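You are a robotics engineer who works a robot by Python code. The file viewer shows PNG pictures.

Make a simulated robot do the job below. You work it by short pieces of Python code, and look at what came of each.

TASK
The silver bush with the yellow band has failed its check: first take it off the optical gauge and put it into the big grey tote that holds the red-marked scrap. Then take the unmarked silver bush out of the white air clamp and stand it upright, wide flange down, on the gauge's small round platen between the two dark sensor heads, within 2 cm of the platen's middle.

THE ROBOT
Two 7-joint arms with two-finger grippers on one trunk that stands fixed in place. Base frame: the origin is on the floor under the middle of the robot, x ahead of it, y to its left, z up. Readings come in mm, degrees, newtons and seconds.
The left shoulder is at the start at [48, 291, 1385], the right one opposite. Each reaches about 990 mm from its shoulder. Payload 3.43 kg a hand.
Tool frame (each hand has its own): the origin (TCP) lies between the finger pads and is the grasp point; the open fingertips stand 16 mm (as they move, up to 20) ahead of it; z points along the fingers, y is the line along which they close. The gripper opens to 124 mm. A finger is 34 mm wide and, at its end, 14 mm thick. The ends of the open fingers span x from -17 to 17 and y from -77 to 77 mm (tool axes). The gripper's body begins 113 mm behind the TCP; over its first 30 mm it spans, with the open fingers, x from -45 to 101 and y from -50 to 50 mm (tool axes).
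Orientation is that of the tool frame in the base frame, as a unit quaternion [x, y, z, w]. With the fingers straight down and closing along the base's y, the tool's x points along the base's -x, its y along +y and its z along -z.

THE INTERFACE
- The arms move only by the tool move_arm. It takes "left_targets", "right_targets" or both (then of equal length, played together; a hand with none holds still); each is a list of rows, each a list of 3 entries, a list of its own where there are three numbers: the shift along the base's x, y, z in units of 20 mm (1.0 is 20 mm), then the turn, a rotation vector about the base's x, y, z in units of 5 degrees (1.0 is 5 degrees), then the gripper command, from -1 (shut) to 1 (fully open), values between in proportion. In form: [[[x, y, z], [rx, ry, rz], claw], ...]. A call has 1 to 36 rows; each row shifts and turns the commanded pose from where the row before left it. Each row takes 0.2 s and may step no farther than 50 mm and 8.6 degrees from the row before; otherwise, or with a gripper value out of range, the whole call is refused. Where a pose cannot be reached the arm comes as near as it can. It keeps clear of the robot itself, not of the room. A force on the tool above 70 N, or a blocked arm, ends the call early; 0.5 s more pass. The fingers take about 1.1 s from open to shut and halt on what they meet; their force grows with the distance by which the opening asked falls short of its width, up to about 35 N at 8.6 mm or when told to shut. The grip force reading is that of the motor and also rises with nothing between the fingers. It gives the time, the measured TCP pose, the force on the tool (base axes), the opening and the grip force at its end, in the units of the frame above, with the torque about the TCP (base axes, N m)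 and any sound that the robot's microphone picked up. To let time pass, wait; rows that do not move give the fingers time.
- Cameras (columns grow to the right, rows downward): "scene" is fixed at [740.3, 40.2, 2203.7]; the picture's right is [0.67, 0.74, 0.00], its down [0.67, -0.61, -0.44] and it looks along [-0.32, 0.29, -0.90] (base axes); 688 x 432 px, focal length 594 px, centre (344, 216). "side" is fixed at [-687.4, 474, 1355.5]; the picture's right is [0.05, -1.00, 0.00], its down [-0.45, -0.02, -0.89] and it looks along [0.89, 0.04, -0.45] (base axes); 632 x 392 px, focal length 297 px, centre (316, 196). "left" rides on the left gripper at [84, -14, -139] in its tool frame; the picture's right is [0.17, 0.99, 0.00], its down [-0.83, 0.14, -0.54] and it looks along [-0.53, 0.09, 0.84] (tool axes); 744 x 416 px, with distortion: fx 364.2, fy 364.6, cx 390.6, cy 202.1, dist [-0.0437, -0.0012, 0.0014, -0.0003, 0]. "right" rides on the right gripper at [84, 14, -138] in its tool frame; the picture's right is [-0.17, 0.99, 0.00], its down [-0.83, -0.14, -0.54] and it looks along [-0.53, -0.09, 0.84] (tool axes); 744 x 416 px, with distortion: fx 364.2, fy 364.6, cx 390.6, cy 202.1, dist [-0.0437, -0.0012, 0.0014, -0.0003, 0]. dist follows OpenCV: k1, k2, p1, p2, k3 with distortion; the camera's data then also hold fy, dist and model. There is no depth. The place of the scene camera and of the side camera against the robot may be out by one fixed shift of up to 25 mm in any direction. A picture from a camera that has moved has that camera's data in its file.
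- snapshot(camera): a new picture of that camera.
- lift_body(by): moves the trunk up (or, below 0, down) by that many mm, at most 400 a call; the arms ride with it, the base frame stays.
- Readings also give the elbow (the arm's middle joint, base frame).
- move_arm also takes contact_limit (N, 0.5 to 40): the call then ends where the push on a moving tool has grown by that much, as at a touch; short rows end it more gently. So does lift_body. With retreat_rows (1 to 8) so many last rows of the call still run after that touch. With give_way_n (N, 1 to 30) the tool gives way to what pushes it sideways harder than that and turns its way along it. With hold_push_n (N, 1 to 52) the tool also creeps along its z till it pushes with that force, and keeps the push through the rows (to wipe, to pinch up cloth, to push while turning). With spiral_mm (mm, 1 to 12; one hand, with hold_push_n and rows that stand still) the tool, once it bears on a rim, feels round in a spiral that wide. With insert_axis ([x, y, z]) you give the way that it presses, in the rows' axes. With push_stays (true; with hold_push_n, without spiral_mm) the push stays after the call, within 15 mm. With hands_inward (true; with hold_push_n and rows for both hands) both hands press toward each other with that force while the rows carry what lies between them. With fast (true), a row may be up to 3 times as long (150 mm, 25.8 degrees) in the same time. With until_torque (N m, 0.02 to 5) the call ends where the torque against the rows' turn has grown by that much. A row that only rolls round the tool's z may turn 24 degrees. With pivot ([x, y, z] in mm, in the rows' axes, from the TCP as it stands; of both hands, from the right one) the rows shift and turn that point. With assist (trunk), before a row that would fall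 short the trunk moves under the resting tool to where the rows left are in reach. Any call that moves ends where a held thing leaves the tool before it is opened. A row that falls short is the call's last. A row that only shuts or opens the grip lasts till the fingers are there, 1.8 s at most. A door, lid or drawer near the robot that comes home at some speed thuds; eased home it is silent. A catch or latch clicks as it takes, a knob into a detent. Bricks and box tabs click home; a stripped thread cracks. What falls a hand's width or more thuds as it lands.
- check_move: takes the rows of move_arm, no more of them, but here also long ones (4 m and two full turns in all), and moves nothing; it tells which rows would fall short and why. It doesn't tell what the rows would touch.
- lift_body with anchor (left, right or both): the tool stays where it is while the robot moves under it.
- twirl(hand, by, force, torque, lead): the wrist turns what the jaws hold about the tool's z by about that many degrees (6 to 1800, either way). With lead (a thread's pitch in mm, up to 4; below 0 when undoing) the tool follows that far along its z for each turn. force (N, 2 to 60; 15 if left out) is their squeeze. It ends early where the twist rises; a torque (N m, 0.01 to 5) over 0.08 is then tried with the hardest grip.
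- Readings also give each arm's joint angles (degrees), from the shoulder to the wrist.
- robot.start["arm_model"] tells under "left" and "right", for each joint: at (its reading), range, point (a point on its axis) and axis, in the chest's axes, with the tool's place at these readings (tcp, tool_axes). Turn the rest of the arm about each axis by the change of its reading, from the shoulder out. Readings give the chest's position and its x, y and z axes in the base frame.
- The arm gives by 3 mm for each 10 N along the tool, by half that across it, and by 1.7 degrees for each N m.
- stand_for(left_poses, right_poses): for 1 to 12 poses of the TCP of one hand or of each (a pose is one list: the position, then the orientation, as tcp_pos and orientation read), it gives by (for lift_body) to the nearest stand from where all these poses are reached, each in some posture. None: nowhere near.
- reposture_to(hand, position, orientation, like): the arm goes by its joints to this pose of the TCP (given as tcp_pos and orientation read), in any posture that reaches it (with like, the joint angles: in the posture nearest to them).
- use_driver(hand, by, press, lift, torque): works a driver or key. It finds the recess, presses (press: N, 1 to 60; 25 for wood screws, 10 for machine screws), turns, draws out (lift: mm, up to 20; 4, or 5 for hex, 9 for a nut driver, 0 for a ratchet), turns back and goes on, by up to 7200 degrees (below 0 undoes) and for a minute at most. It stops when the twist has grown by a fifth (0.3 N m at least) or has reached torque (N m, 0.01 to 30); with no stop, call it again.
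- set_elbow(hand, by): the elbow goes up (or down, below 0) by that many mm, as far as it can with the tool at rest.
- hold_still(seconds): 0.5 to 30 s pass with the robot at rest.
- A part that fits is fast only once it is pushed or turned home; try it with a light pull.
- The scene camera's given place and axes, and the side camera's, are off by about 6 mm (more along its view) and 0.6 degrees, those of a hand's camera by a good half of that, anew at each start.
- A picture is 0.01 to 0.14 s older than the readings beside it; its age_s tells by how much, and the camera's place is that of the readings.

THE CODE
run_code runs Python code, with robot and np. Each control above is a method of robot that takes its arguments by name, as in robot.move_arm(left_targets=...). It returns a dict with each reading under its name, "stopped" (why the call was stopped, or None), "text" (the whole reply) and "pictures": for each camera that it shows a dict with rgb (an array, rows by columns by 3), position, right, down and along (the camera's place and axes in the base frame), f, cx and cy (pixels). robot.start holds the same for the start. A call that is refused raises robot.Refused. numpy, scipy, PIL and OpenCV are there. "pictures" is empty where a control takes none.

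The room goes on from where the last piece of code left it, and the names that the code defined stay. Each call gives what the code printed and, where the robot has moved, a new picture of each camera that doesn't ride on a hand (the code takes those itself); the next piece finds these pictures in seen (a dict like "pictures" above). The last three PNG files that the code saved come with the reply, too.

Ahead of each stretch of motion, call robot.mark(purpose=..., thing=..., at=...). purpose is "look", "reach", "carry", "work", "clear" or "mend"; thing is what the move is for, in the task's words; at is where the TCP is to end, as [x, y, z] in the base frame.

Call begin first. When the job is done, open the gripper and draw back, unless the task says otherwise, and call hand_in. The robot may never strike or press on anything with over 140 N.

Request:
begin()

```text
The code runs in /workdir/runs/start0.
time: 0.0
left_tcp_pos: [304.1, 413.3, 1386.2]
left_orientation: [0.0, 1.0, 0.001, 0.0]
left_force: [0.0, -0.3, 0.4]
left_ft_torque: [0.02, -0.01, -0.04]
left_opening: 123.9
left_finger_force: 0.1
left_joint angles: [28.8, 140.7, 20.7, 127.6, -73.4, 57.2, 141.7]
left_elbow: [23.4, 526.4, 1689.9]
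right_tcp_pos: [351.8, 42.5, 1427.8]
right_orientation: [0.0, 1.0, 0.002, 0.001]
right_force: [0.5, 0.0, -0.5]
right_ft_torque: [-0.01, -0.02, 0.01]
right_opening: 124.0
right_finger_force: 0.1
right_joint angles: [169.6, -2.6, -98.9, 90.8, -74.5, 60.8, -172.5]
right_elbow: [236.9, -241.7, 1713.0]
trunk travel left (down, up): [-532.0, 59.0]
chest position: [29.2, 0.4, 1391.6]
chest axes: [[0.949, 0.0, -0.3152], [0.0, 1.0, 0.0], [0.3152, 0.0, 0.949]]
at 0 s; pictures: scene, side
```

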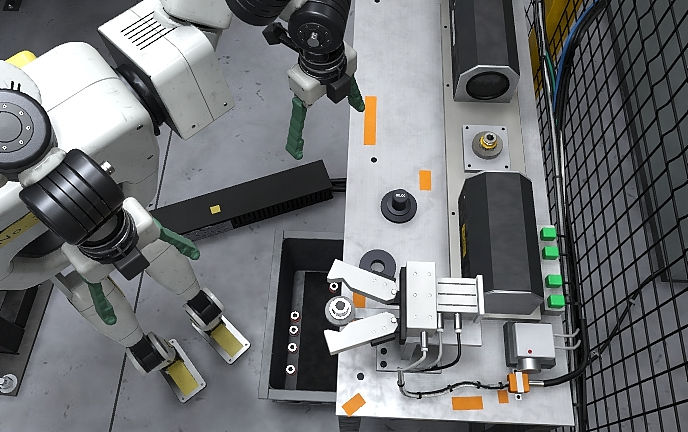

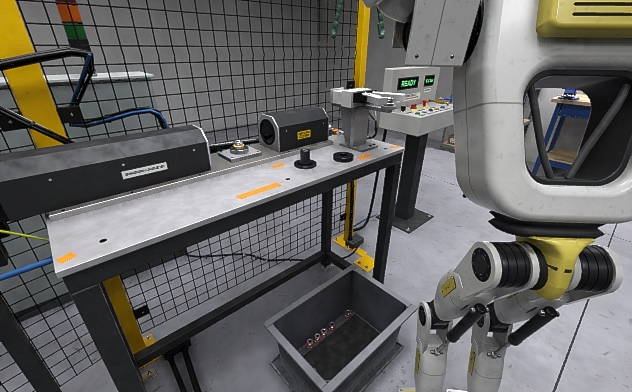

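```python
from PIL import Image
import cv2
print(robot.start.keys())
P=robot.start['pictures']
for k,v in P.items():
    print(k,{a:b for a,b in v.items() if a!='rgb'})
def crop(p,box,s,name):
    im=Image.fromarray(p['rgb']).crop(box); im=im.resize((im.width*s,im.height*s),Image.BICUBIC); im.save(name)
crop(P['scene'],(260,90,580,420),4,'a.png')
crop(P['side'],(190,60,430,200),5,'b.png')
L=robot.snapshot(camera='left')['pictures']['left'];R=robot.snapshot(camera='right')['pictures']['right']
Image.fromarray(np.vstack([L['rgb'],R['rgb']])).save('c.png')
for v in (L,R): print({a:b for a,b in v.items() if a!='rgb'})
print(robot.start['arm_model'])
```

```text
dict_keys(['stopped', 'text', 'time', 'left_tcp_pos', 'left_orientation', 'left_force', 'left_ft_torque', 'left_opening', 'left_finger_force', 'left_joint angles', 'left_elbow', 'right_tcp_pos', 'right_orientation', 'right_force', 'right_ft_torque', 'right_opening', 'right_finger_force', 'right_joint angles', 'right_elbow', 'trunk travel left (down, up)', 'chest position', 'chest axes', 'pictures', 'arm_model'])
scene {'position': array([ 740.3,   40.2, 2203.7]), 'right': array([0.6734, 0.7393, 0.    ]), 'down': array([ 0.665 , -0.6057, -0.4368]), 'along': array([-0.323 ,  0.2942, -0.8995]), 'f': 593.5, 'cx': 344.0, 'cy': 216.0, 'age_s': 0.101}
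right {'position': array([ 268.9,   55.3, 1567.5]), 'right': array([0.1688, 0.9857, 0.0054]), 'down': array([ 0.8289, -0.1448,  0.5404]), 'along': array([ 0.5335, -0.0866, -0.8414]), 'f': 364.2, 'cx': 390.6, 'cy': 202.1, 'fy': 364.6, 'dist': array([-0.0437, -0.0012,  0.0014, -0.0003,  0.    ]), 'model': 'radial', 'age_s': 0.087}
left {'position': array([ 221.7,  399. , 1524.4]), 'right': array([-1.652e-01,  9.862e-01, -8.000e-04]), 'down': array([0.8299, 0.1394, 0.5403]), 'along': array([ 0.533 ,  0.0886, -0.8415]), 'f': 364.2, 'cx': 390.6, 'cy': 202.1, 'fy': 364.6, 'dist': array([-0.0437, -0.0012,  0.0014, -0.0003,  0.    ]), 'model': 'radial', 'age_s': 0.106}
side {'position': array([-687.4,  474. , 1355.5]), 'right': array([ 0.0492, -0.9988,  0.    ]), 'down': array([-0.4505, -0.0222, -0.8925]), 'along': array([ 0.8914,  0.0439, -0.451 ]), 'f': 296.7, 'cx': 316.0, 'cy': 196.0, 'age_s': 0.102}
{'position': array([ 221.7,  399. , 1524.4]), 'right': array([-1.652e-01,  9.862e-01, -8.000e-04]), 'down': array([0.8299, 0.1394, 0.5403]), 'along': array([ 0.533 ,  0.0886, -0.8415]), 'f': 364.2, 'cx': 390.6, 'cy': 202.1, 'fy': 364.6, 'dist': array([-0.0437, -0.0012,  0.0014, -0.0003,  0.    ]), 'model': 'radial', 'age_s': 0.106}
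{'position': array([ 268.9,   55.3, 1567.5]), 'right': array([0.1688, 0.9857, 0.0054]), 'down': array([ 0.8289, -0.1448,  0.5404]), 'along': array([ 0.5335, -0.0866, -0.8414]), 'f': 364.2, 'cx': 390.6, 'cy': 202.1, 'fy': 364.6, 'dist': array([-0.0437, -0.0012,  0.0014, -0.0003,  0.    ]), 'model': 'radial', 'age_s': 0.087}
{'left': {'at': [28.82, 140.65, 20.7, 127.63, -73.35, 57.24, 141.75], 'range': [[-66.0, 170.0], [-23.0, 147.0], [-147.0, 147.0], [2.0, 144.0], [-84.0, 84.0], [-115.0, 115.0], [-172.0, 172.0]], 'point': [[20.0, 216.1, 0.0], [20.0, 291.0, 0.0], [-23.0, 364.2, 78.2], [-100.6, 526.2, 281.5], [121.3, 371.0, 338.6], [185.4, 412.7, 314.1], [202.6, 412.7, 261.8]], 'axis': [[0.0, -1.0, 0.0], [0.8761, 0.0, 0.4821], [0.3728, -0.634, -0.6775], [0.5957, 0.7234, -0.3492], [-0.1392, -0.3352, -0.9318], [-0.5873, 0.7856, -0.1949], [-0.3145, 0.0004, 0.9493]], 'slides': [False, False, False, False, False, False, False], 'tcp': [262.4, 412.6, 81.5], 'tool_axes': [[-0.9493, 0.0004, -0.3145], [0.0005, 1.0, -0.0002], [0.3145, -0.0004, -0.9493]]}, 'right': {'at': [169.6, -2.63, -98.93, 90.75, -74.47, 60.8, -172.46], 'range': [[-66.0, 170.0], [-23.0, 147.0], [-147.0, 147.0], [2.0, 144.0], [-84.0, 84.0], [-115.0, 115.0], [-172.0, 172.0]], 'point': [[20.0, -216.0, 0.0], [20.0, -291.0, 0.0], [40.8, -285.7, 113.4], [94.0, -241.6, 375.7], [139.0, 31.4, 383.8], [217.3, 40.6, 368.7], [234.7, 40.9, 316.5]], 'axis': [[0.0, -1.0, 0.0], [0.9836, 0.0, -0.1806], [0.1804, 0.0459, 0.9825], [-0.9729, 0.155, 0.1714], [0.1823, 0.0588, 0.9815], [-0.1237, 0.9917, -0.0365], [0.3167, 0.0046, -0.9485]], 'slides': [False, False, False, False, False, False, False], 'tcp': [294.9, 41.7, 136.3], 'tool_axes': [[-0.9485, 0.0024, -0.3167], [0.0008, 1.0, 0.0051], [0.3167, 0.0046, -0.9485]]}}
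at 0 s; pictures: a.png, b.png, c.png
```

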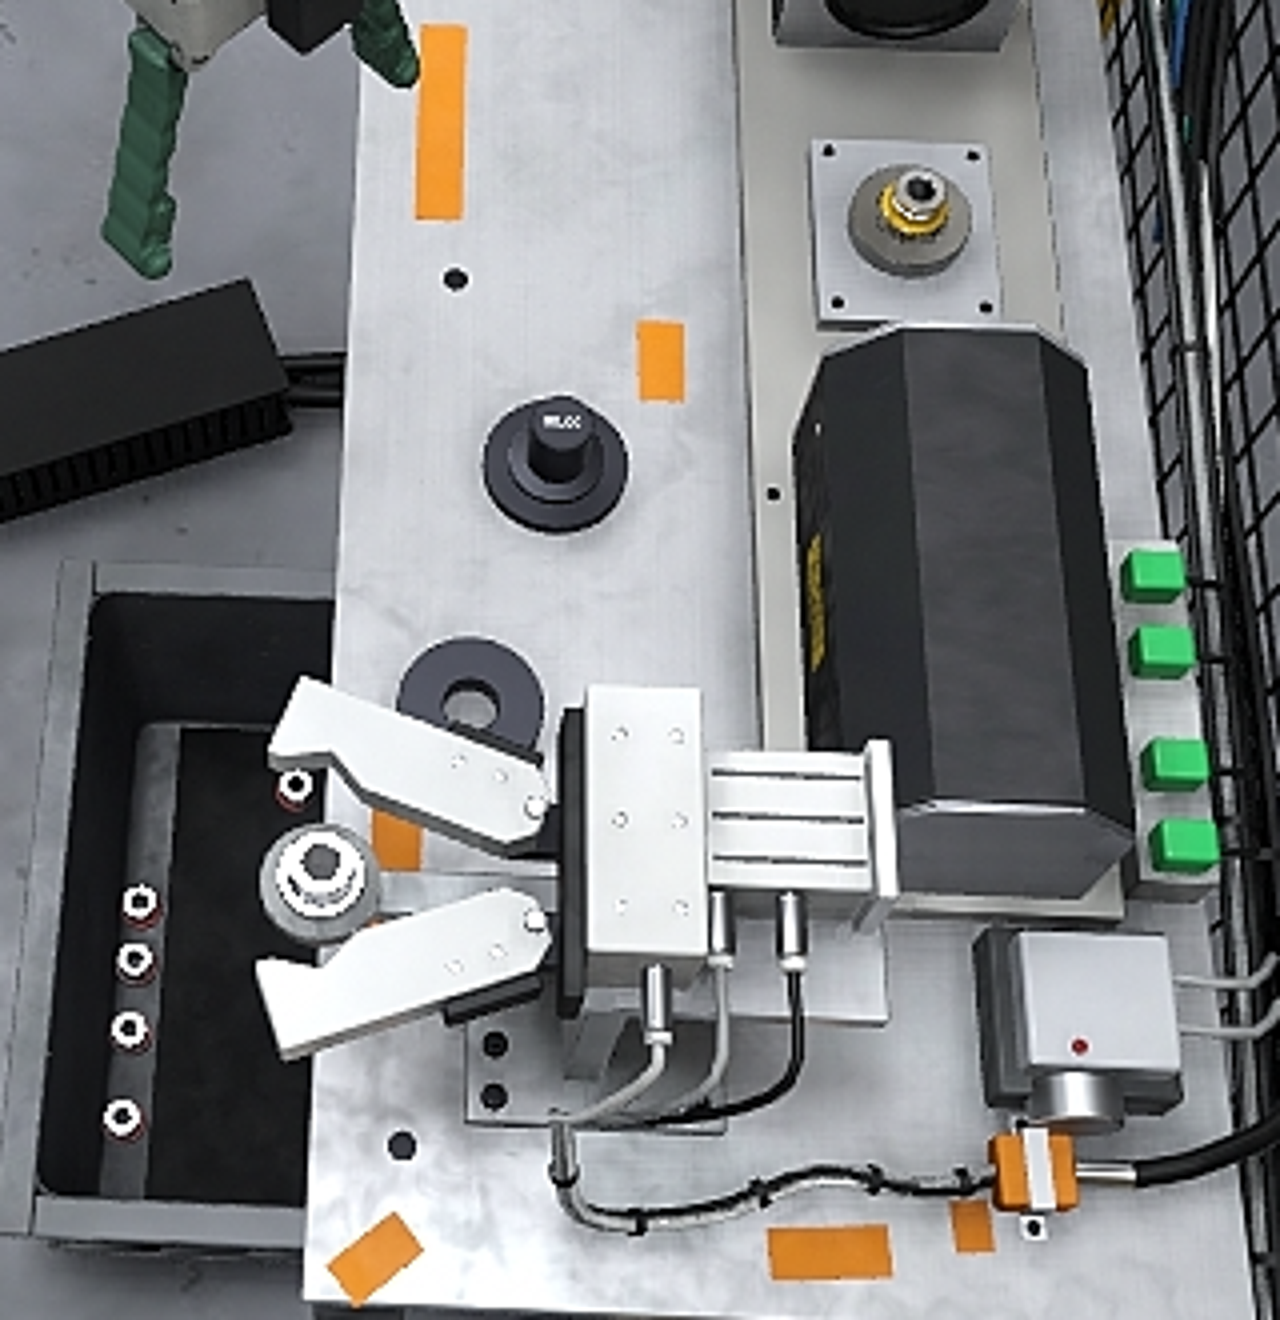

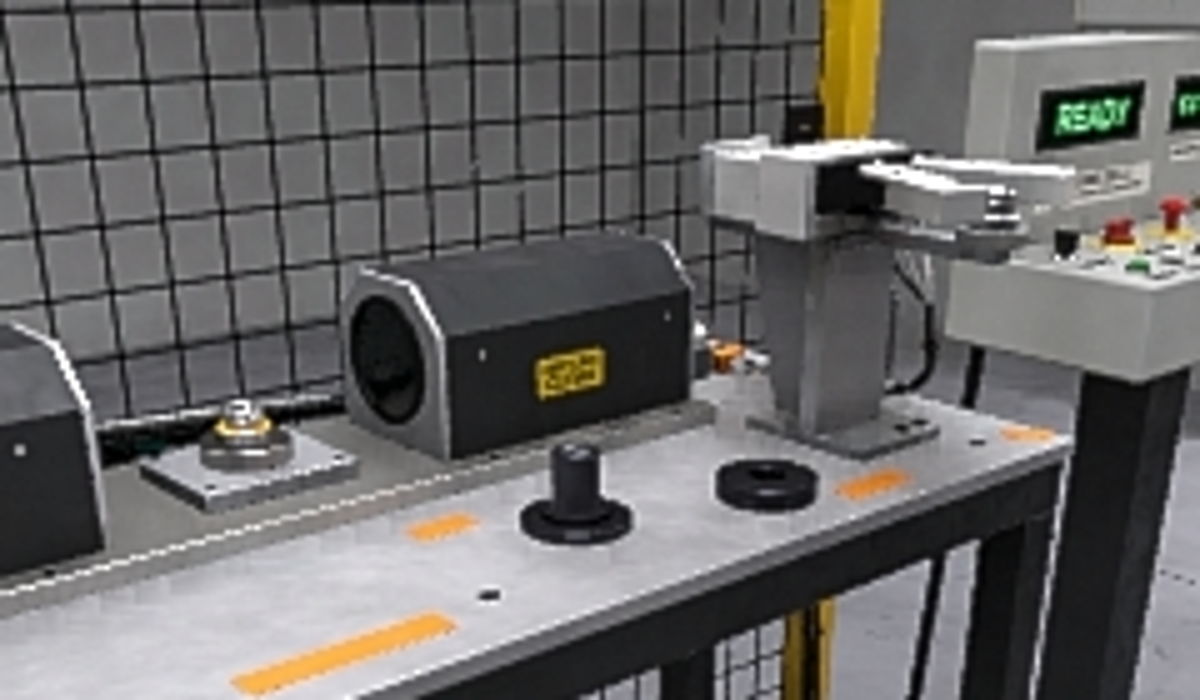

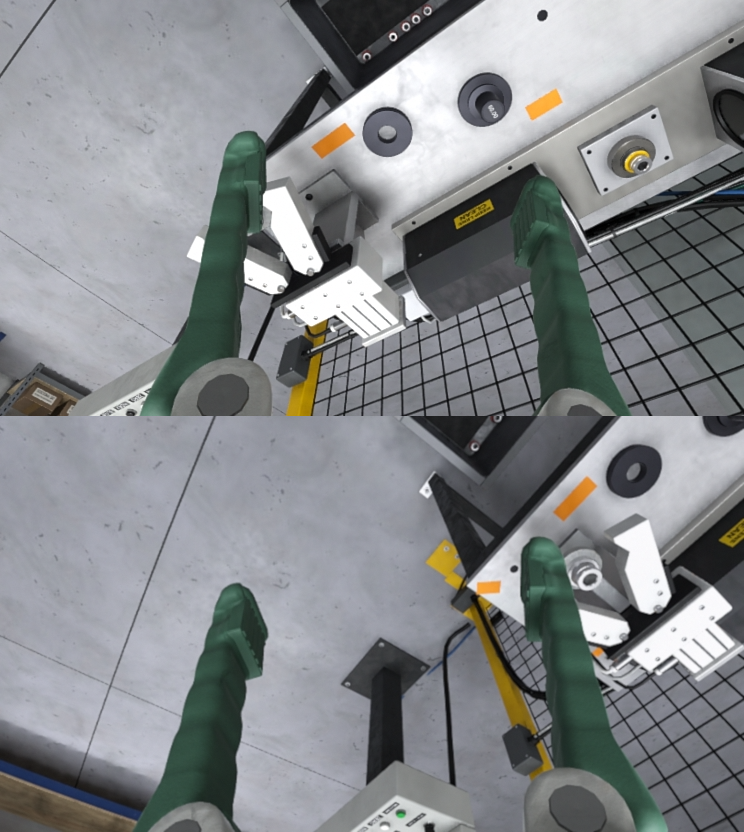

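```python
from scipy.spatial.transform import Rotation as Rot
from scipy.optimize import least_squares
from PIL import ImageDraw
S=P['scene'];D=P['side']
def Kd(p):
    K=np.array([[p['f'],0,p['cx']],[0,p.get('fy',p['f']),p['cy']],[0,0,1.]]); return K,np.array(p.get('dist',np.zeros(5)),float)
def axes(p): return np.array([p['right'],p['down'],p['along']],float)
def ray(p,uv):
    K,d=Kd(p); x=cv2.undistortPoints(np.array([[uv]],float),K,d)[0,0]
    v=axes(p).T@np.array([x[0],x[1],1.]); return np.array(p['position'],float),v/np.linalg.norm(v)
def proj(p,X):
    X=np.atleast_2d(np.array(X,float));K,d=Kd(p); c=(X-p['position'])@axes(p).T
    return cv2.projectPoints(c,np.zeros(3),np.zeros(3),K,d)[0][:,0].squeeze()
def tri(obs):
    A=np.zeros((3,3));b=np.zeros(3)
    for p,uv in obs:
        o,v=ray(p,uv);M=np.eye(3)-np.outer(v,v);A+=M;b+=M@o
    X=np.linalg.solve(A,b); return X.round(1),[(proj(p,X)-uv).round(1) for p,uv in obs]
def onz(p,uv,z):
    o,v=ray(p,uv); return o+v*(z-o[2])/v[2]
def gcrop(p,box,s,step=10):
    im=Image.fromarray(p['rgb']).crop(box); im=im.resize((im.width*s,im.height*s),Image.BICUBIC)
    d=ImageDraw.Draw(im)
    for u in range((box[0]//step+1)*step,box[2],step):
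        x=(u-box[0]+.5)*s; d.line([x,0,x,8],fill=(255,0,0)); d.text((x+2,8),str(u),fill=(255,0,0))
    for v in range((box[1]//step+1)*step,box[3],step):
        y=(v-box[1]+.5)*s; d.line([0,y,8,y],fill=(255,0,0)); d.text((10,y-4),str(v),fill=(255,0,0))
    return im
def hcat(ims,name):
    W=sum(i.width for i in ims);H=max(i.height for i in ims);o=Image.new('RGB',(W,H));x=0
    for i in ims:o.paste(i,(x,0));x+=i.width
    o.save(name)
hcat([gcrop(S,(455,115,520,180),8),gcrop(L,(575,100,680,205),6),gcrop(D,(215,130,265,170),10)],'a.png')
hcat([gcrop(S,(310,275,375,340),8),gcrop(R,(555,115,635,195),7),gcrop(D,(360,80,410,125),10)],'b.png')
```

```text
at 0 s; pictures: a.png, b.png
```

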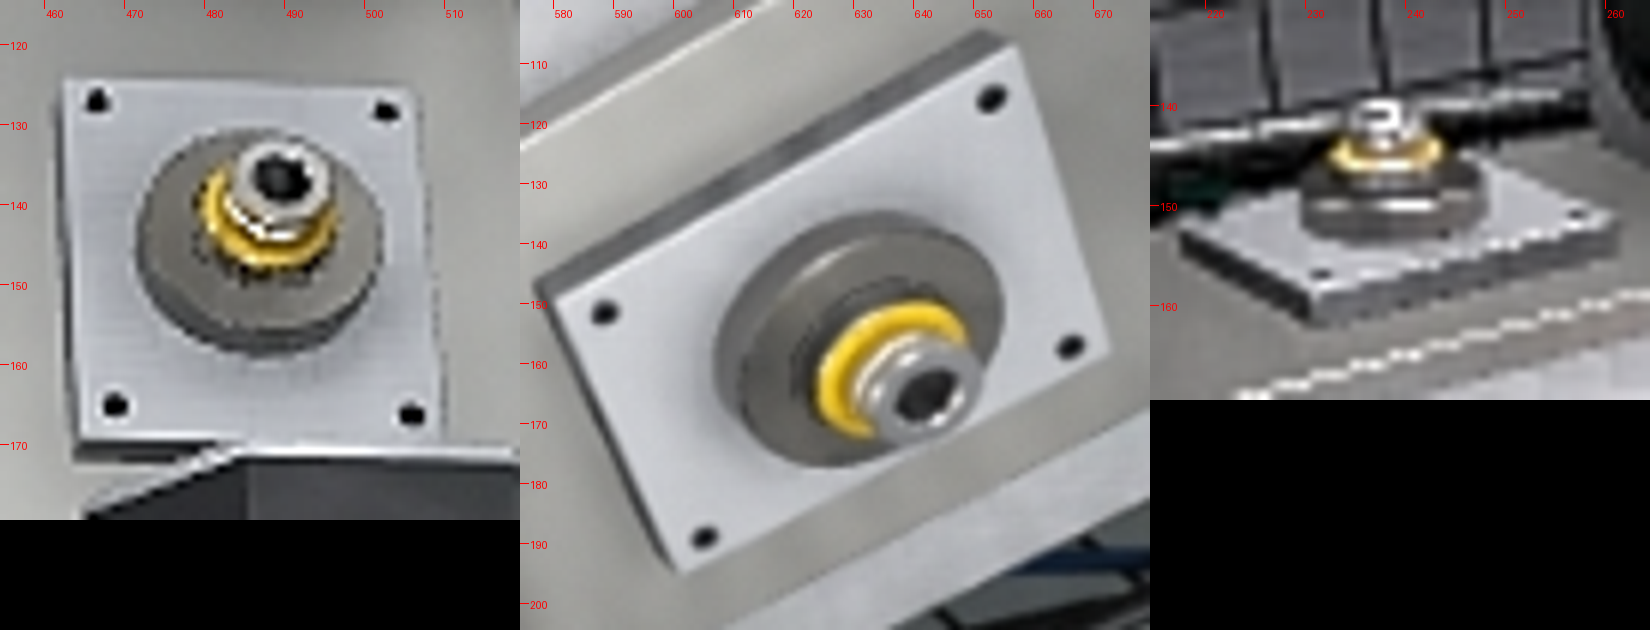

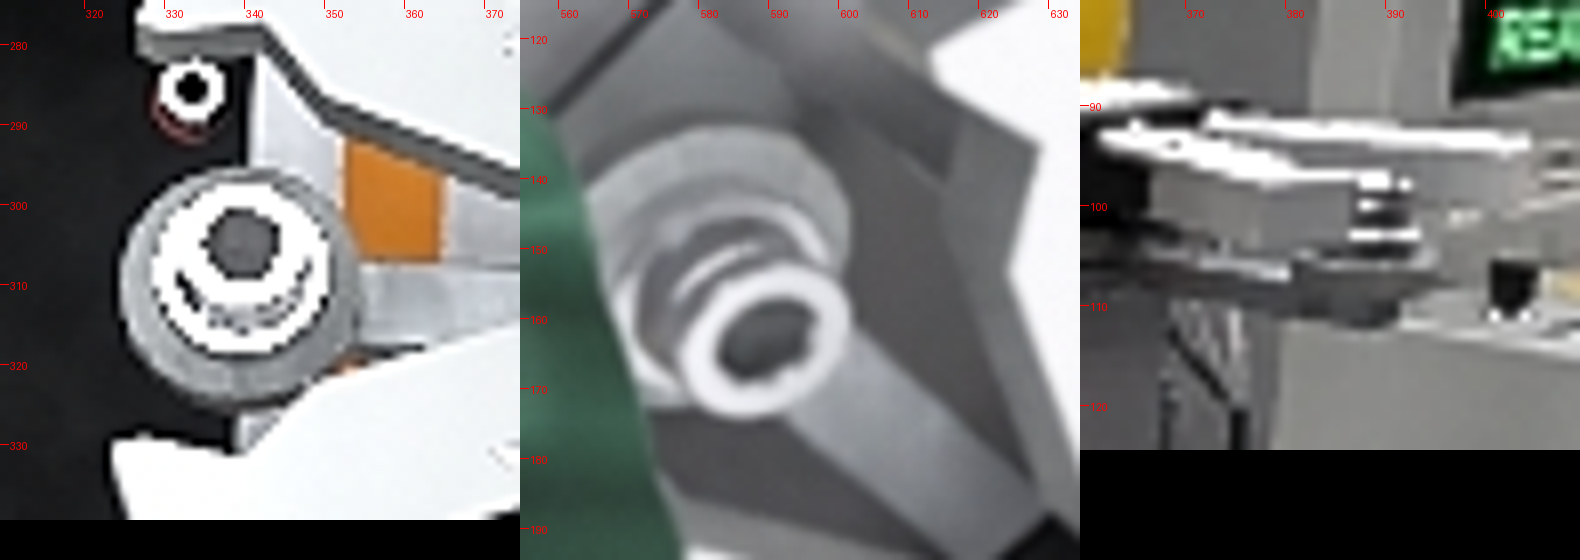

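```python
gcrop(L,(170,0,600,360),3,20).save('a.png')
gcrop(R,(400,0,744,290),4,20).save('b.png')
gcrop(D,(220,75,430,215),7,10).save('c.png')
print(tri([(S,(489.6,136.9)),(L,(642,165)),(D,(237.6,140.3))]))
print(tri([(S,(339.75,304.9)),(R,(589.6,162.9)),(D,(389.8,97.8))]))
```

```text
(array([ 398.5,  820.1, 1034. ]), [array([ 2.1, -1.4]), array([ 1.1, -1.6]), array([1.5, 0.5])])
(array([ 497.8,  253.6, 1182. ]), [array([ 1.1, -1.7]), array([-5. , -0.2]), array([-0.4, -0.5])])
at 0 s; pictures: a.png, b.png, c.png
```

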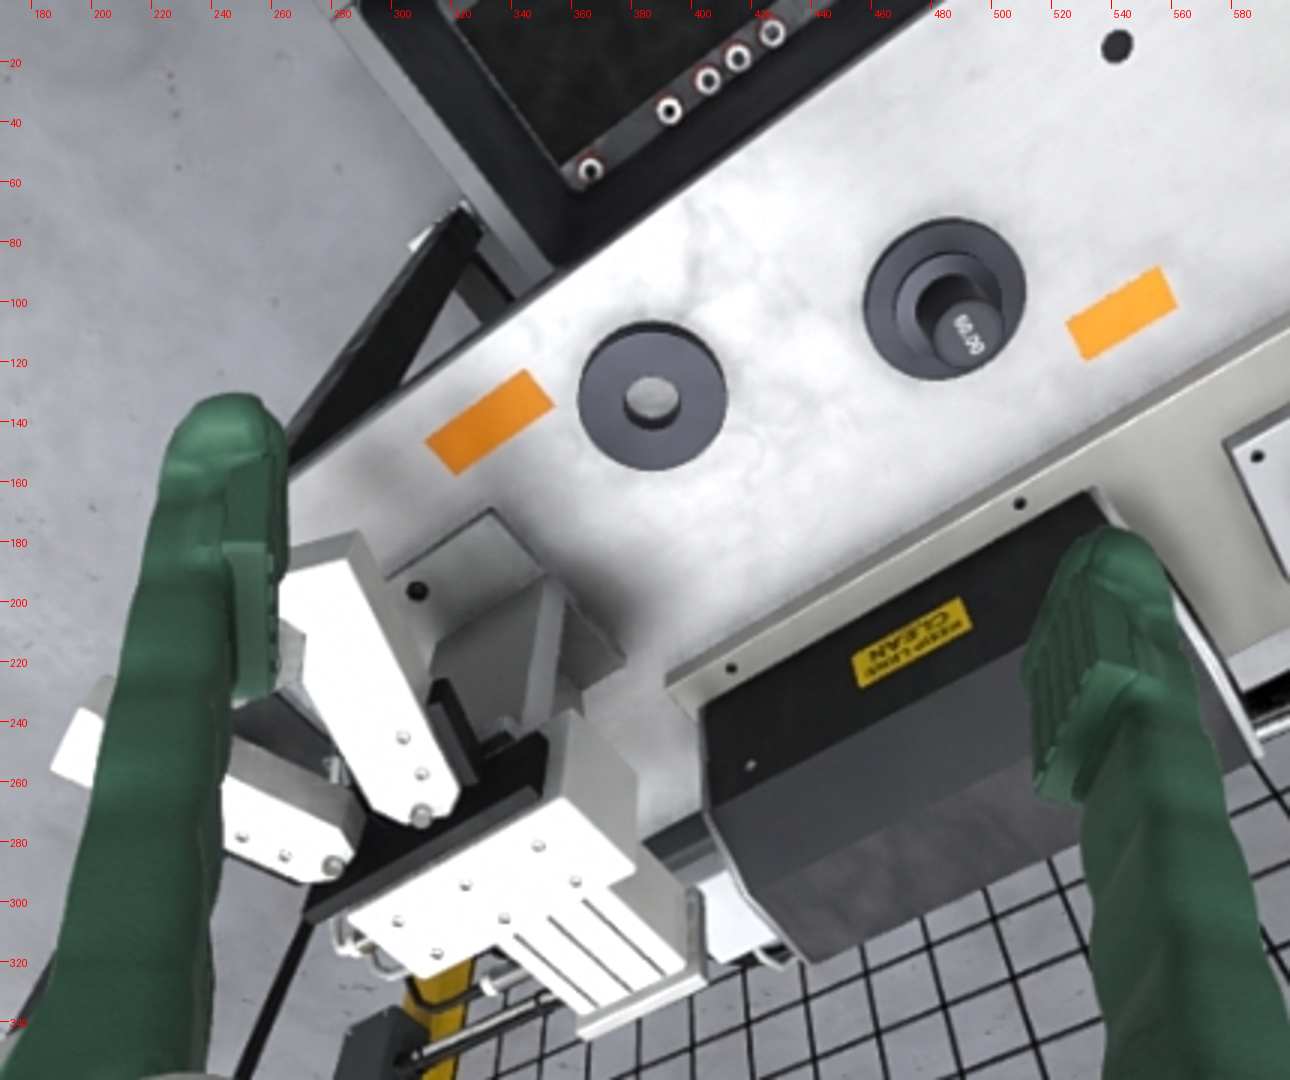

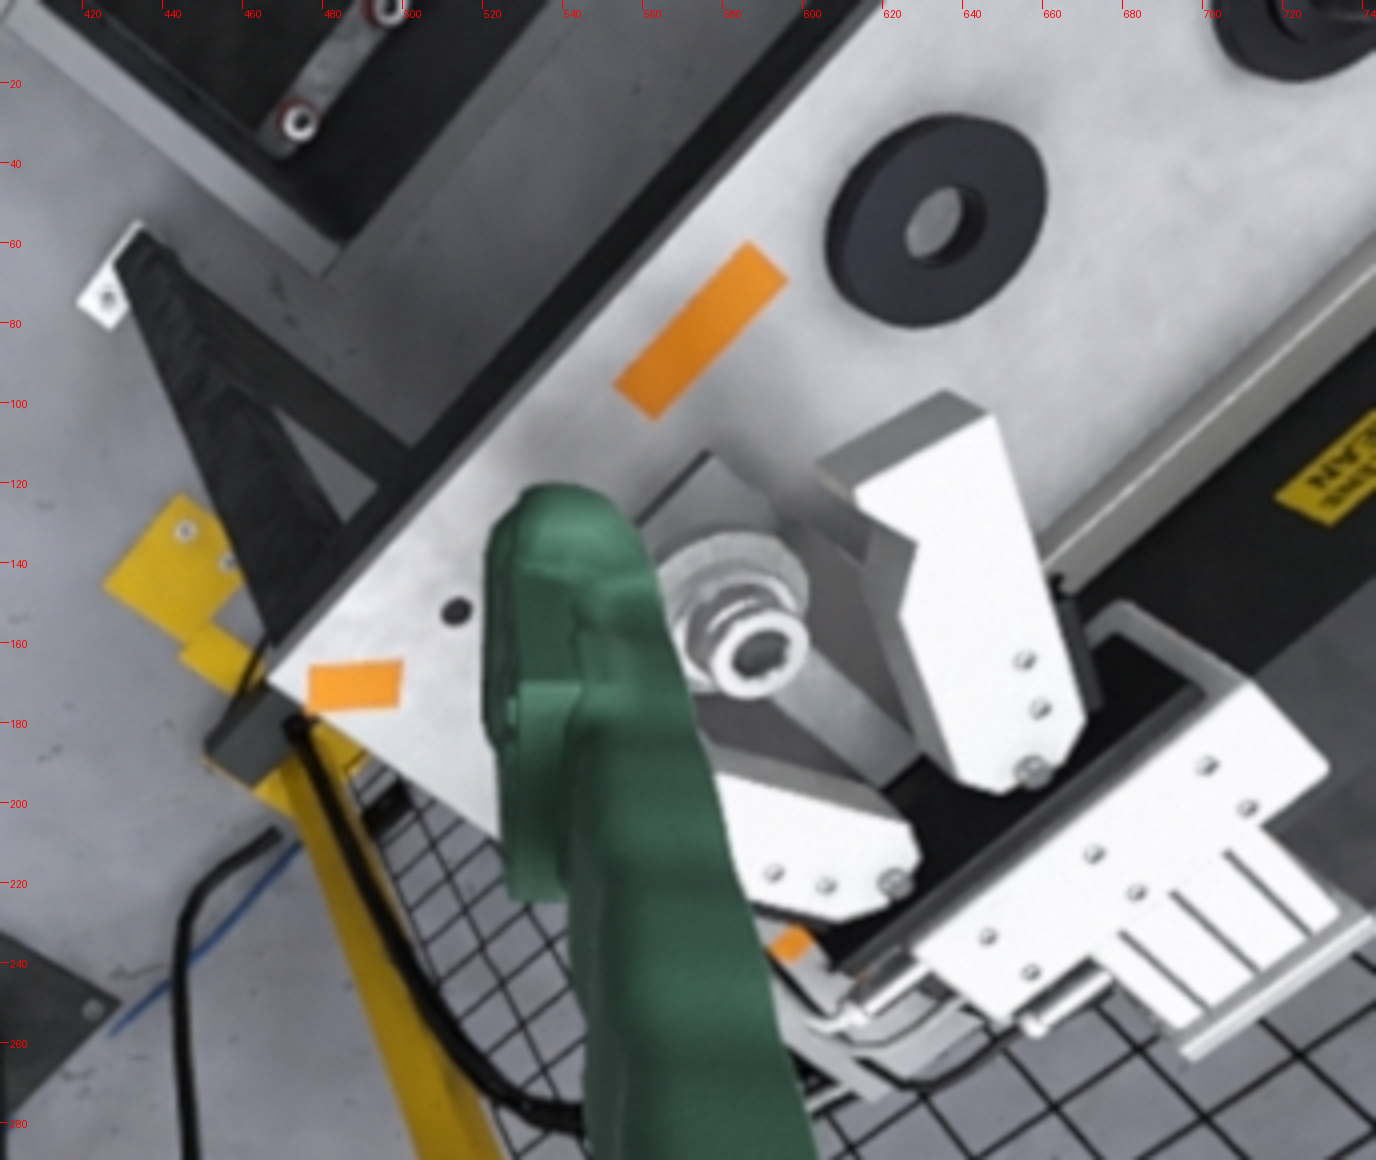

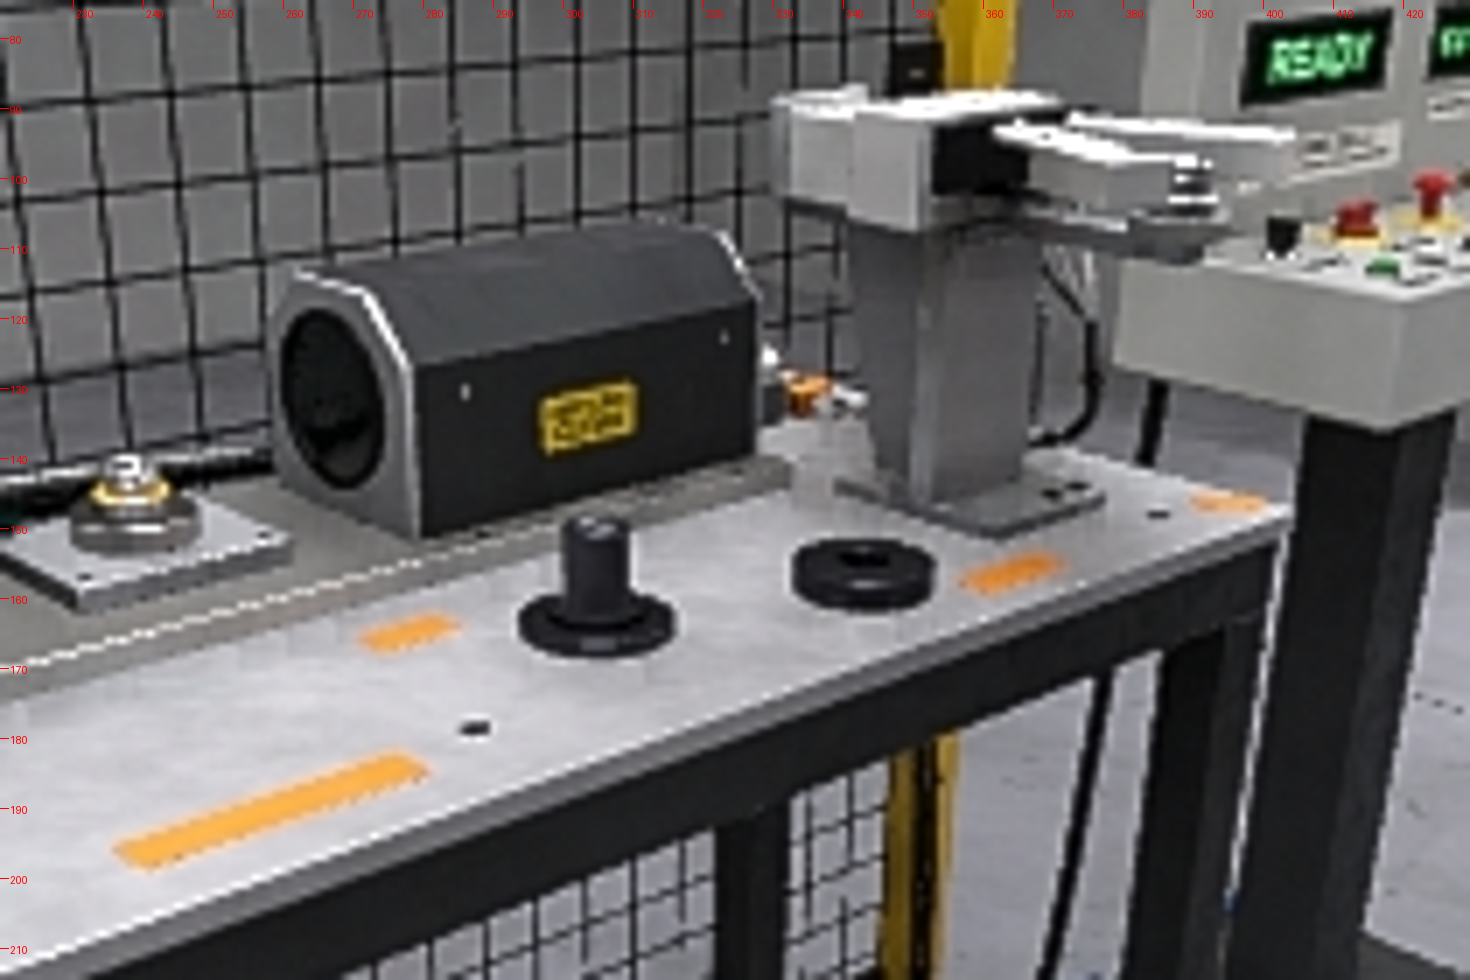

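```python
def cc(o,s): return lambda x,y:(o[0]+x/s-.5,o[1]+y/s-.5)
s_=cc((260,90),4);l_=cc((170,0),3);r_=cc((400,0),4);d_=cc((220,75),7)
views={'S':(S,'S'),'D':(D,'D'),'L':(L,'L'),'R':(R,'R')}
F={
'hole1':dict(S=s_(455,279),L=l_(1117,46),D=d_(474,728)),
'hole2':dict(S=s_(402,1145),R=r_(456,611),D=d_(1159,514)),
'tape1':dict(S=s_(661,361),L=l_(1122,313),D=d_(410,633)),
'tape2':dict(L=l_(490,422),R=r_(701,330),D=d_(1012,573)),
'tape3':dict(S=s_(375,1258),R=r_(355,686),D=d_(1228,503)),
'tape4':dict(S=s_(441,122),D=d_(271,811)),
'pivL':dict(S=s_(535,805),L=l_(421,816),R=r_(1033,773)),
'pivR':dict(S=s_(535,920),L=l_(333,866),R=r_(895,884)),
'b1':dict(S=s_(620,735),L=l_(538,846),R=r_(1207,766)),
'b2':dict(S=s_(678,736),L=l_(576,881),R=r_(1247,808)),
'b3':dict(S=s_(620,820),L=l_(465,885),R=r_(1094,854)),
'b4':dict(S=s_(680,821),L=l_(504,918),R=r_(1136,892)),
'b5':dict(S=s_(621,907),L=l_(398,921),R=r_(988,937)),
'b6':dict(S=s_(681,908),L=l_(437,953),R=r_(1031,972)),
'jawtip':dict(S=s_(304,677),L=l_(346,560),R=r_(994,415)),
'bs':dict(S=s_(773,494),L=l_(1020,503)),
'corner':dict(S=s_(304,1299),R=r_(267,679),D=d_(1290,511)),
'g1':dict(S=(466.6,127.1),L=(653,115.8),D=(231.5,156.9)),
'g2':dict(S=(502.75,128.4),L=(666.3,157.3)),
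'g3':dict(S=(469,165.1),L=(588.7,151.7),D=(257.2,150.9)),
'g4':dict(S=(506,166.4),L=(605.3,189.2)),
'ybush':dict(S=(489.6,136.9),L=(642,165),D=(237.6,140.3)),
'cbush':dict(S=(339.75,304.9),R=(589.6,162.9),D=(389.8,97.8)),
}
def adj(p,x):
    q=dict(p);A=axes(p)  # correction in the camera's own axes
    q['position']=np.array(p['position'])+A.T@x[:3]
    A2=Rot.from_rotvec(np.radians(x[3:6])).as_matrix()@A
    q['right'],q['down'],q['along']=A2; return q
def BA():
    global C,X,CX
    cams=['S','D','L','R'];names=list(F)
    X0=np.array([tri([(views[v][0],uv) for v,uv in F[n].items()])[0] for n in names])
    def unpack(x):
        cx={c:x[6*i:6*i+6].copy() for i,c in enumerate(cams)}; sh=x[24:27]
        for c in 'SD': cx[c][:3]+=axes(views[c][0])@sh
        return cx,x[27:].reshape(-1,3)
    def res(x):
        cx,Xs=unpack(x);r=[]
        for v,(p,c) in views.items():
            idx=[i for i,n in enumerate(names) if v in F[n]]
            if not idx: continue
            uv=np.array([F[names[i]][v] for i in idx])
            r+=list(((proj(adj(p,cx[c]),Xs[idx])-uv)/0.5).ravel())
        for i,c in enumerate(cams):
            sg=np.array([6,6,9,.45,.45,.45]) if c in 'SD' else np.array([2.2,2.2,3,.25,.25,.25])
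            r+=list(x[6*i:6*i+6]/sg)
        r+=list(x[24:27]/12)
        tz=np.array([Xs[names.index(n)][2] for n in ['hole1','hole2','tape1','tape2','tape3','tape4']]);r+=list((tz-tz.mean())/0.5)
        for g in (['g1','g2','g3','g4'],['b1','b2','b3','b4','b5','b6']):
            tz=np.array([Xs[names.index(n)][2] for n in g]);r+=list((tz-tz.mean())/0.3)
        return np.array(r)
    o=least_squares(res,np.r_[np.zeros(27),X0.ravel()],loss='soft_l1',x_scale='jac')
    CX,Xs=unpack(o.x);C={v:adj(p,CX[c]) for v,(p,c) in views.items()};X=dict(zip(names,Xs))
    cov=np.linalg.inv(o.jac.T@o.jac);sd=np.sqrt(np.diag(cov))[27:].reshape(-1,3)
    print('cost',o.cost,{c:v.round(2) for c,v in CX.items()})
    for n,s in zip(names,sd): print(n,X[n].round(1),s.round(1),{v:(proj(C[v],X[n])-uv).round(1).tolist() for v,uv in F[n].items()})
BA()
gcrop(D,(250,240,440,392),6,10).save('a.png')
gcrop(S,(240,210,380,420),5,10).save('b.png')
```

```text
cost 10.220946123701248 {'S': array([14.1 , -3.89, -2.01,  0.05, -0.08, -0.22]), 'D': array([-9.8 , -1.75,  6.24,  0.4 , -0.18,  0.5 ]), 'L': array([-0.71, -0.73, -4.6 , -0.03, -0.14, -0.19]), 'R': array([ 0.83,  0.34,  3.02, -0.06, -0.1 , -0.08])}
hole1 [232.  624.4 946.1] [3.5 3.7 5.9] {'S': [0.2, 0.1], 'L': [-0.1, -0.1], 'D': [-0.2, 0.3]}
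hole2 [593.4 239.  946. ] [4.3 2.7 5.9] {'S': [0.0, 0.1], 'R': [0.1, -0.0], 'D': [0.1, 0.2]}
tape1 [357.7 676.4 946. ] [3.7 4.1 5.9] {'S': [-0.1, -0.2], 'L': [-0.1, 0.1], 'D': [-0.2, -0.0]}
tape2 [478.2 342.3 946. ] [3.8 2.7 5.9] {'L': [0.0, 0.0], 'R': [-0.0, 0.0], 'D': [-0.0, 0.0]}
tape3 [625.3 190.3 946. ] [4.5 2.8 5.9] {'S': [0.1, -0.1], 'R': [-0.2, -0.0], 'D': [0.0, -0.1]}
tape4 [139.7 700.3 945.8] [4.1 4.4 5.9] {'S': [0.1, -0.6], 'D': [0.6, -0.2]}
pivL [ 554.3  350.2 1186.6] [3.8 2.4 4.5] {'S': [0.1, 0.4], 'L': [-0.2, -0.0], 'R': [0.3, -0.2]}
pivR [ 591.5  313.3 1186.1] [3.9 2.4 4.5] {'S': [-0.0, 0.2], 'L': [-0.0, 0.1], 'R': [0.1, -0.1]}
b1 [ 556.8  401.  1193.3] [3.8 2.5 4.5] {'S': [0.1, -0.4], 'L': [-0.1, -0.1], 'R': [-0.1, 0.2]}
b2 [ 575.4  419.5 1193.3] [3.9 2.6 4.5] {'S': [-0.0, 0.0], 'L': [-0.1, 0.1], 'R': [0.1, -0.1]}
b3 [ 585.3  372.2 1193.3] [3.9 2.5 4.5] {'S': [0.1, -0.3], 'L': [0.0, -0.1], 'R': [-0.2, 0.2]}
b4 [ 603.7  390.8 1193.3] [4.  2.6 4.5] {'S': [-0.2, 0.0], 'L': [0.1, 0.0], 'R': [0.0, 0.1]}
b5 [ 613.7  343.9 1193.3] [4.  2.5 4.5] {'S': [0.1, -0.1], 'L': [-0.0, 0.0], 'R': [-0.1, -0.1]}
b6 [ 632.1  362.4 1193.4] [4.1 2.5 4.5] {'S': [0.0, 0.2], 'L': [0.1, -0.0], 'R': [-0.0, -0.1]}
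jawtip [ 435.6  317.  1181.9] [3.3 2.2 4.5] {'S': [-0.1, -0.2], 'L': [0.1, -0.1], 'R': [-0.1, 0.2]}
bs [470.  651.2 964.6] [4.  4.  6.3] {'S': [-0.0, 0.0], 'L': [0.0, 0.0]}
corner [615.5 149.7 943.8] [4.5 2.9 6.2] {'S': [-0.0, 0.1], 'R': [0.3, -0.0], 'D': [0.7, 0.1]}
g1 [335.6 842.1 981.2] [3.9 5.2 6.1] {'S': [-0.0, 0.2], 'L': [0.1, -0.0], 'D': [0.1, -0.0]}
g2 [398.5 905.1 981.2] [4.1 5.8 6.1] {'S': [-0.0, 0.1], 'L': [0.1, -0.0]}
g3 [412.6 765.7 981.2] [3.9 4.7 6.1] {'S': [-0.1, -0.0], 'L': [-0.1, 0.0], 'D': [-0.2, -0.2]}
g4 [475.3 828.4 981.2] [4.2 5.2 6.1] {'S': [0.1, 0.0], 'L': [-0.0, -0.1]}
ybush [ 404.7  834.8 1022.4] [4.  5.2 6. ] {'S': [-0.2, 0.1], 'L': [0.2, 0.2], 'D': [0.0, 0.2]}
cbush [ 504.8  264.3 1173.6] [3.6 2.3 4.7] {'S': [-0.1, 0.1], 'R': [-0.1, -0.0], 'D': [-0.8, -0.2]}
at 0 s; pictures: a.png, b.png
```

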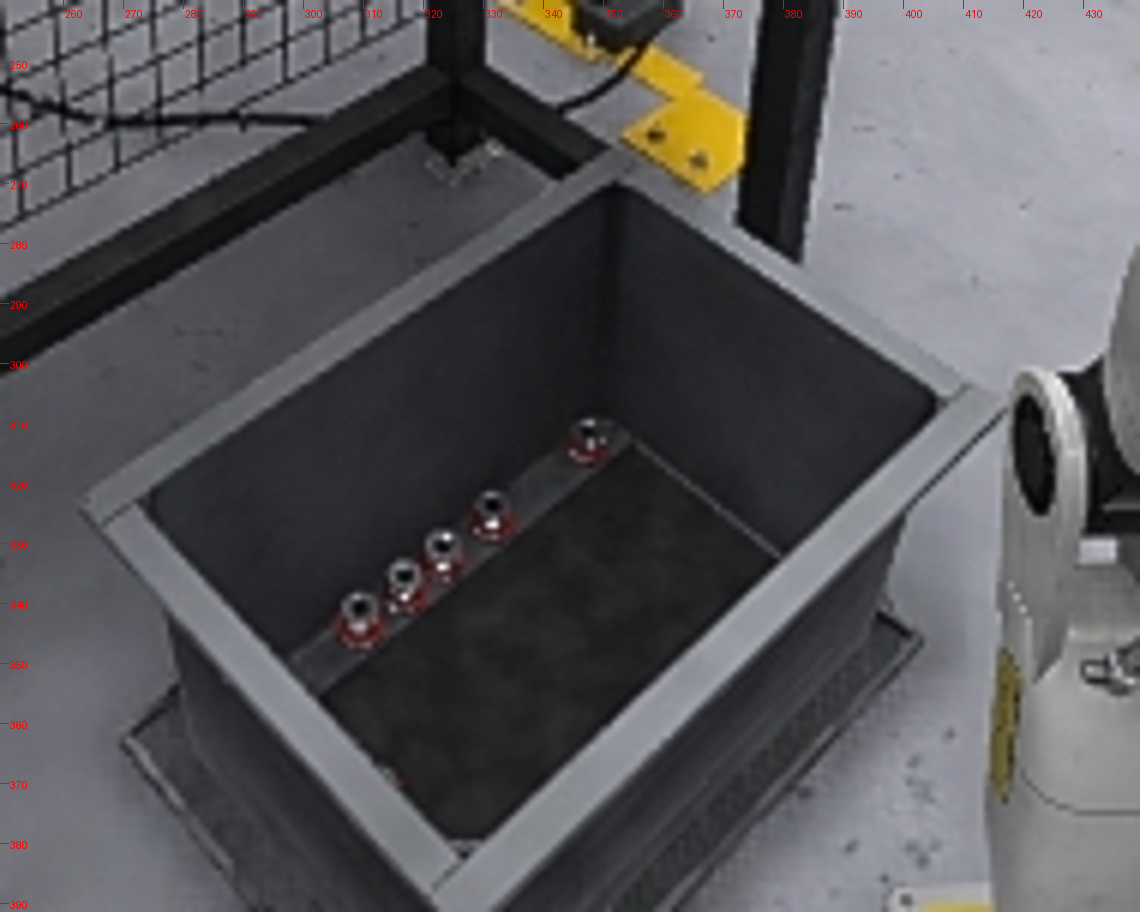

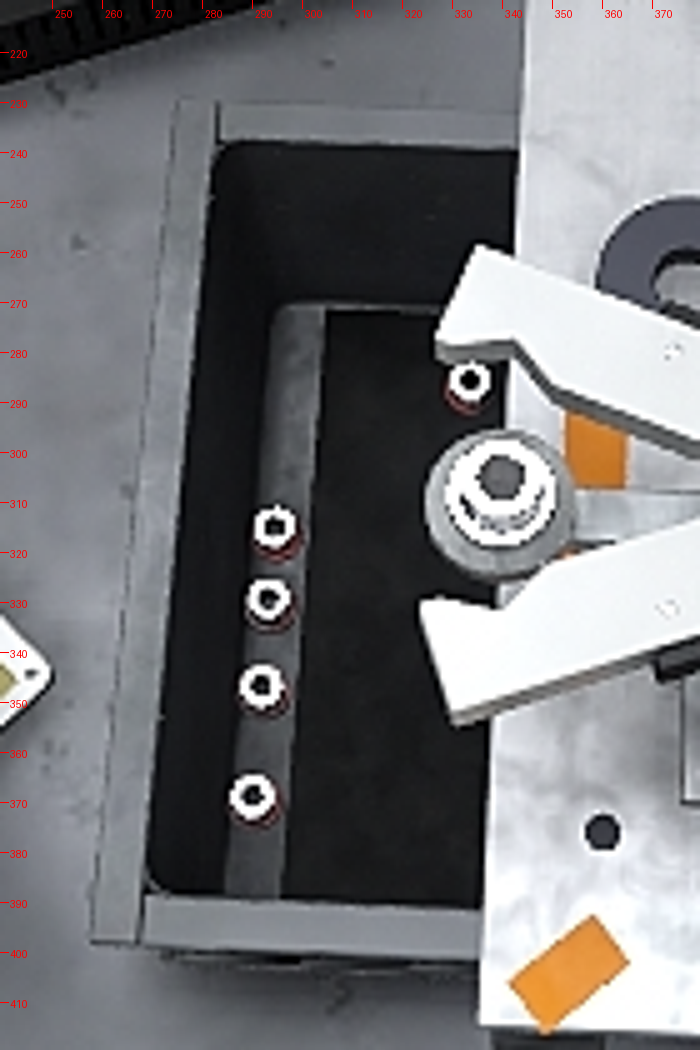

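```python
dt=cc((250,240),6);st=cc((240,210),5)
print('near-left',tri([(C['S'],st(217,141)),(C['D'],dt(465,850))]))
print('near-right',tri([(C['S'],st(143,894)),(C['D'],dt(943,405))]))
print('far-right',tri([(C['R'],r_(345,245)),(C['D'],dt(618,182))]))
print('scrap far',tri([(C['R'],r_(299,122)),(C['D'],dt(589,431)),(C['L'],l_(590,169))]))
for a,b in [((669,111),(492,505)),((708,80),(443,546)),((738,57),(404,575)),((772,33),(360,607))]:
    print('scrap',tri([(C['L'],l_(*a)),(C['D'],dt(*b))]))
for z in (380,):
    for q in [(140,497),(618,182),(943,405),(465,850)]: print(onz(C['D'],dt(*q),z).round())
print('table edge',[onz(C['S'],uv,946).round() for uv in [(335.5,414),(344,212),(349,110),(354,5)]],onz(C['D'],(55,272),946).round())
Image.fromarray(D['rgb']).resize((1580,980),Image.BICUBIC).save('a.png')
Image.fromarray(S['rgb']).resize((1548,972),Image.BICUBIC).save('b.png')
```

```text
near-left (array([-30. , 468. , 265.9]), [array([-0.3,  0.1]), array([-0.3, -0.1])])
near-right (array([338.9,  98.4, 258.3]), [array([ 0.3, -0.2]), array([0.2, 0.1])])
far-right (array([582.6, 341.6, 260. ]), [array([-1. , -0.2]), array([-0.6, -0.3])])
scrap far (array([515. , 355.3,  16.9]), [array([-0.9, -0.5]), array([-0.3, -0.3]), array([0.3, 0.4])])
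scrap (array([426.5, 444.3,  15.4]), [array([-0., -0.]), array([-0., -0.])])
scrap (array([382.2, 486.9,  14.3]), [array([-0.1, -0. ]), array([-0., -0.])])
scrap (array([349.4, 519.3,  16.6]), [array([0., 0.]), array([0., 0.])])
scrap (array([315.3, 555.1,  18.2]), [array([-0.1, -0. ]), array([-0.1, -0. ])])
[118. 685. 380.]
[442. 354. 380.]
[226. 142. 380.]
[-99. 469. 380.]
table edge [array([615., 150., 946.]), array([290., 473., 946.]), array([ 82., 681., 946.]), array([-176.,  939.,  946.])] [-253. 1021.  946.]
at 0 s; pictures: a.png, b.png
```

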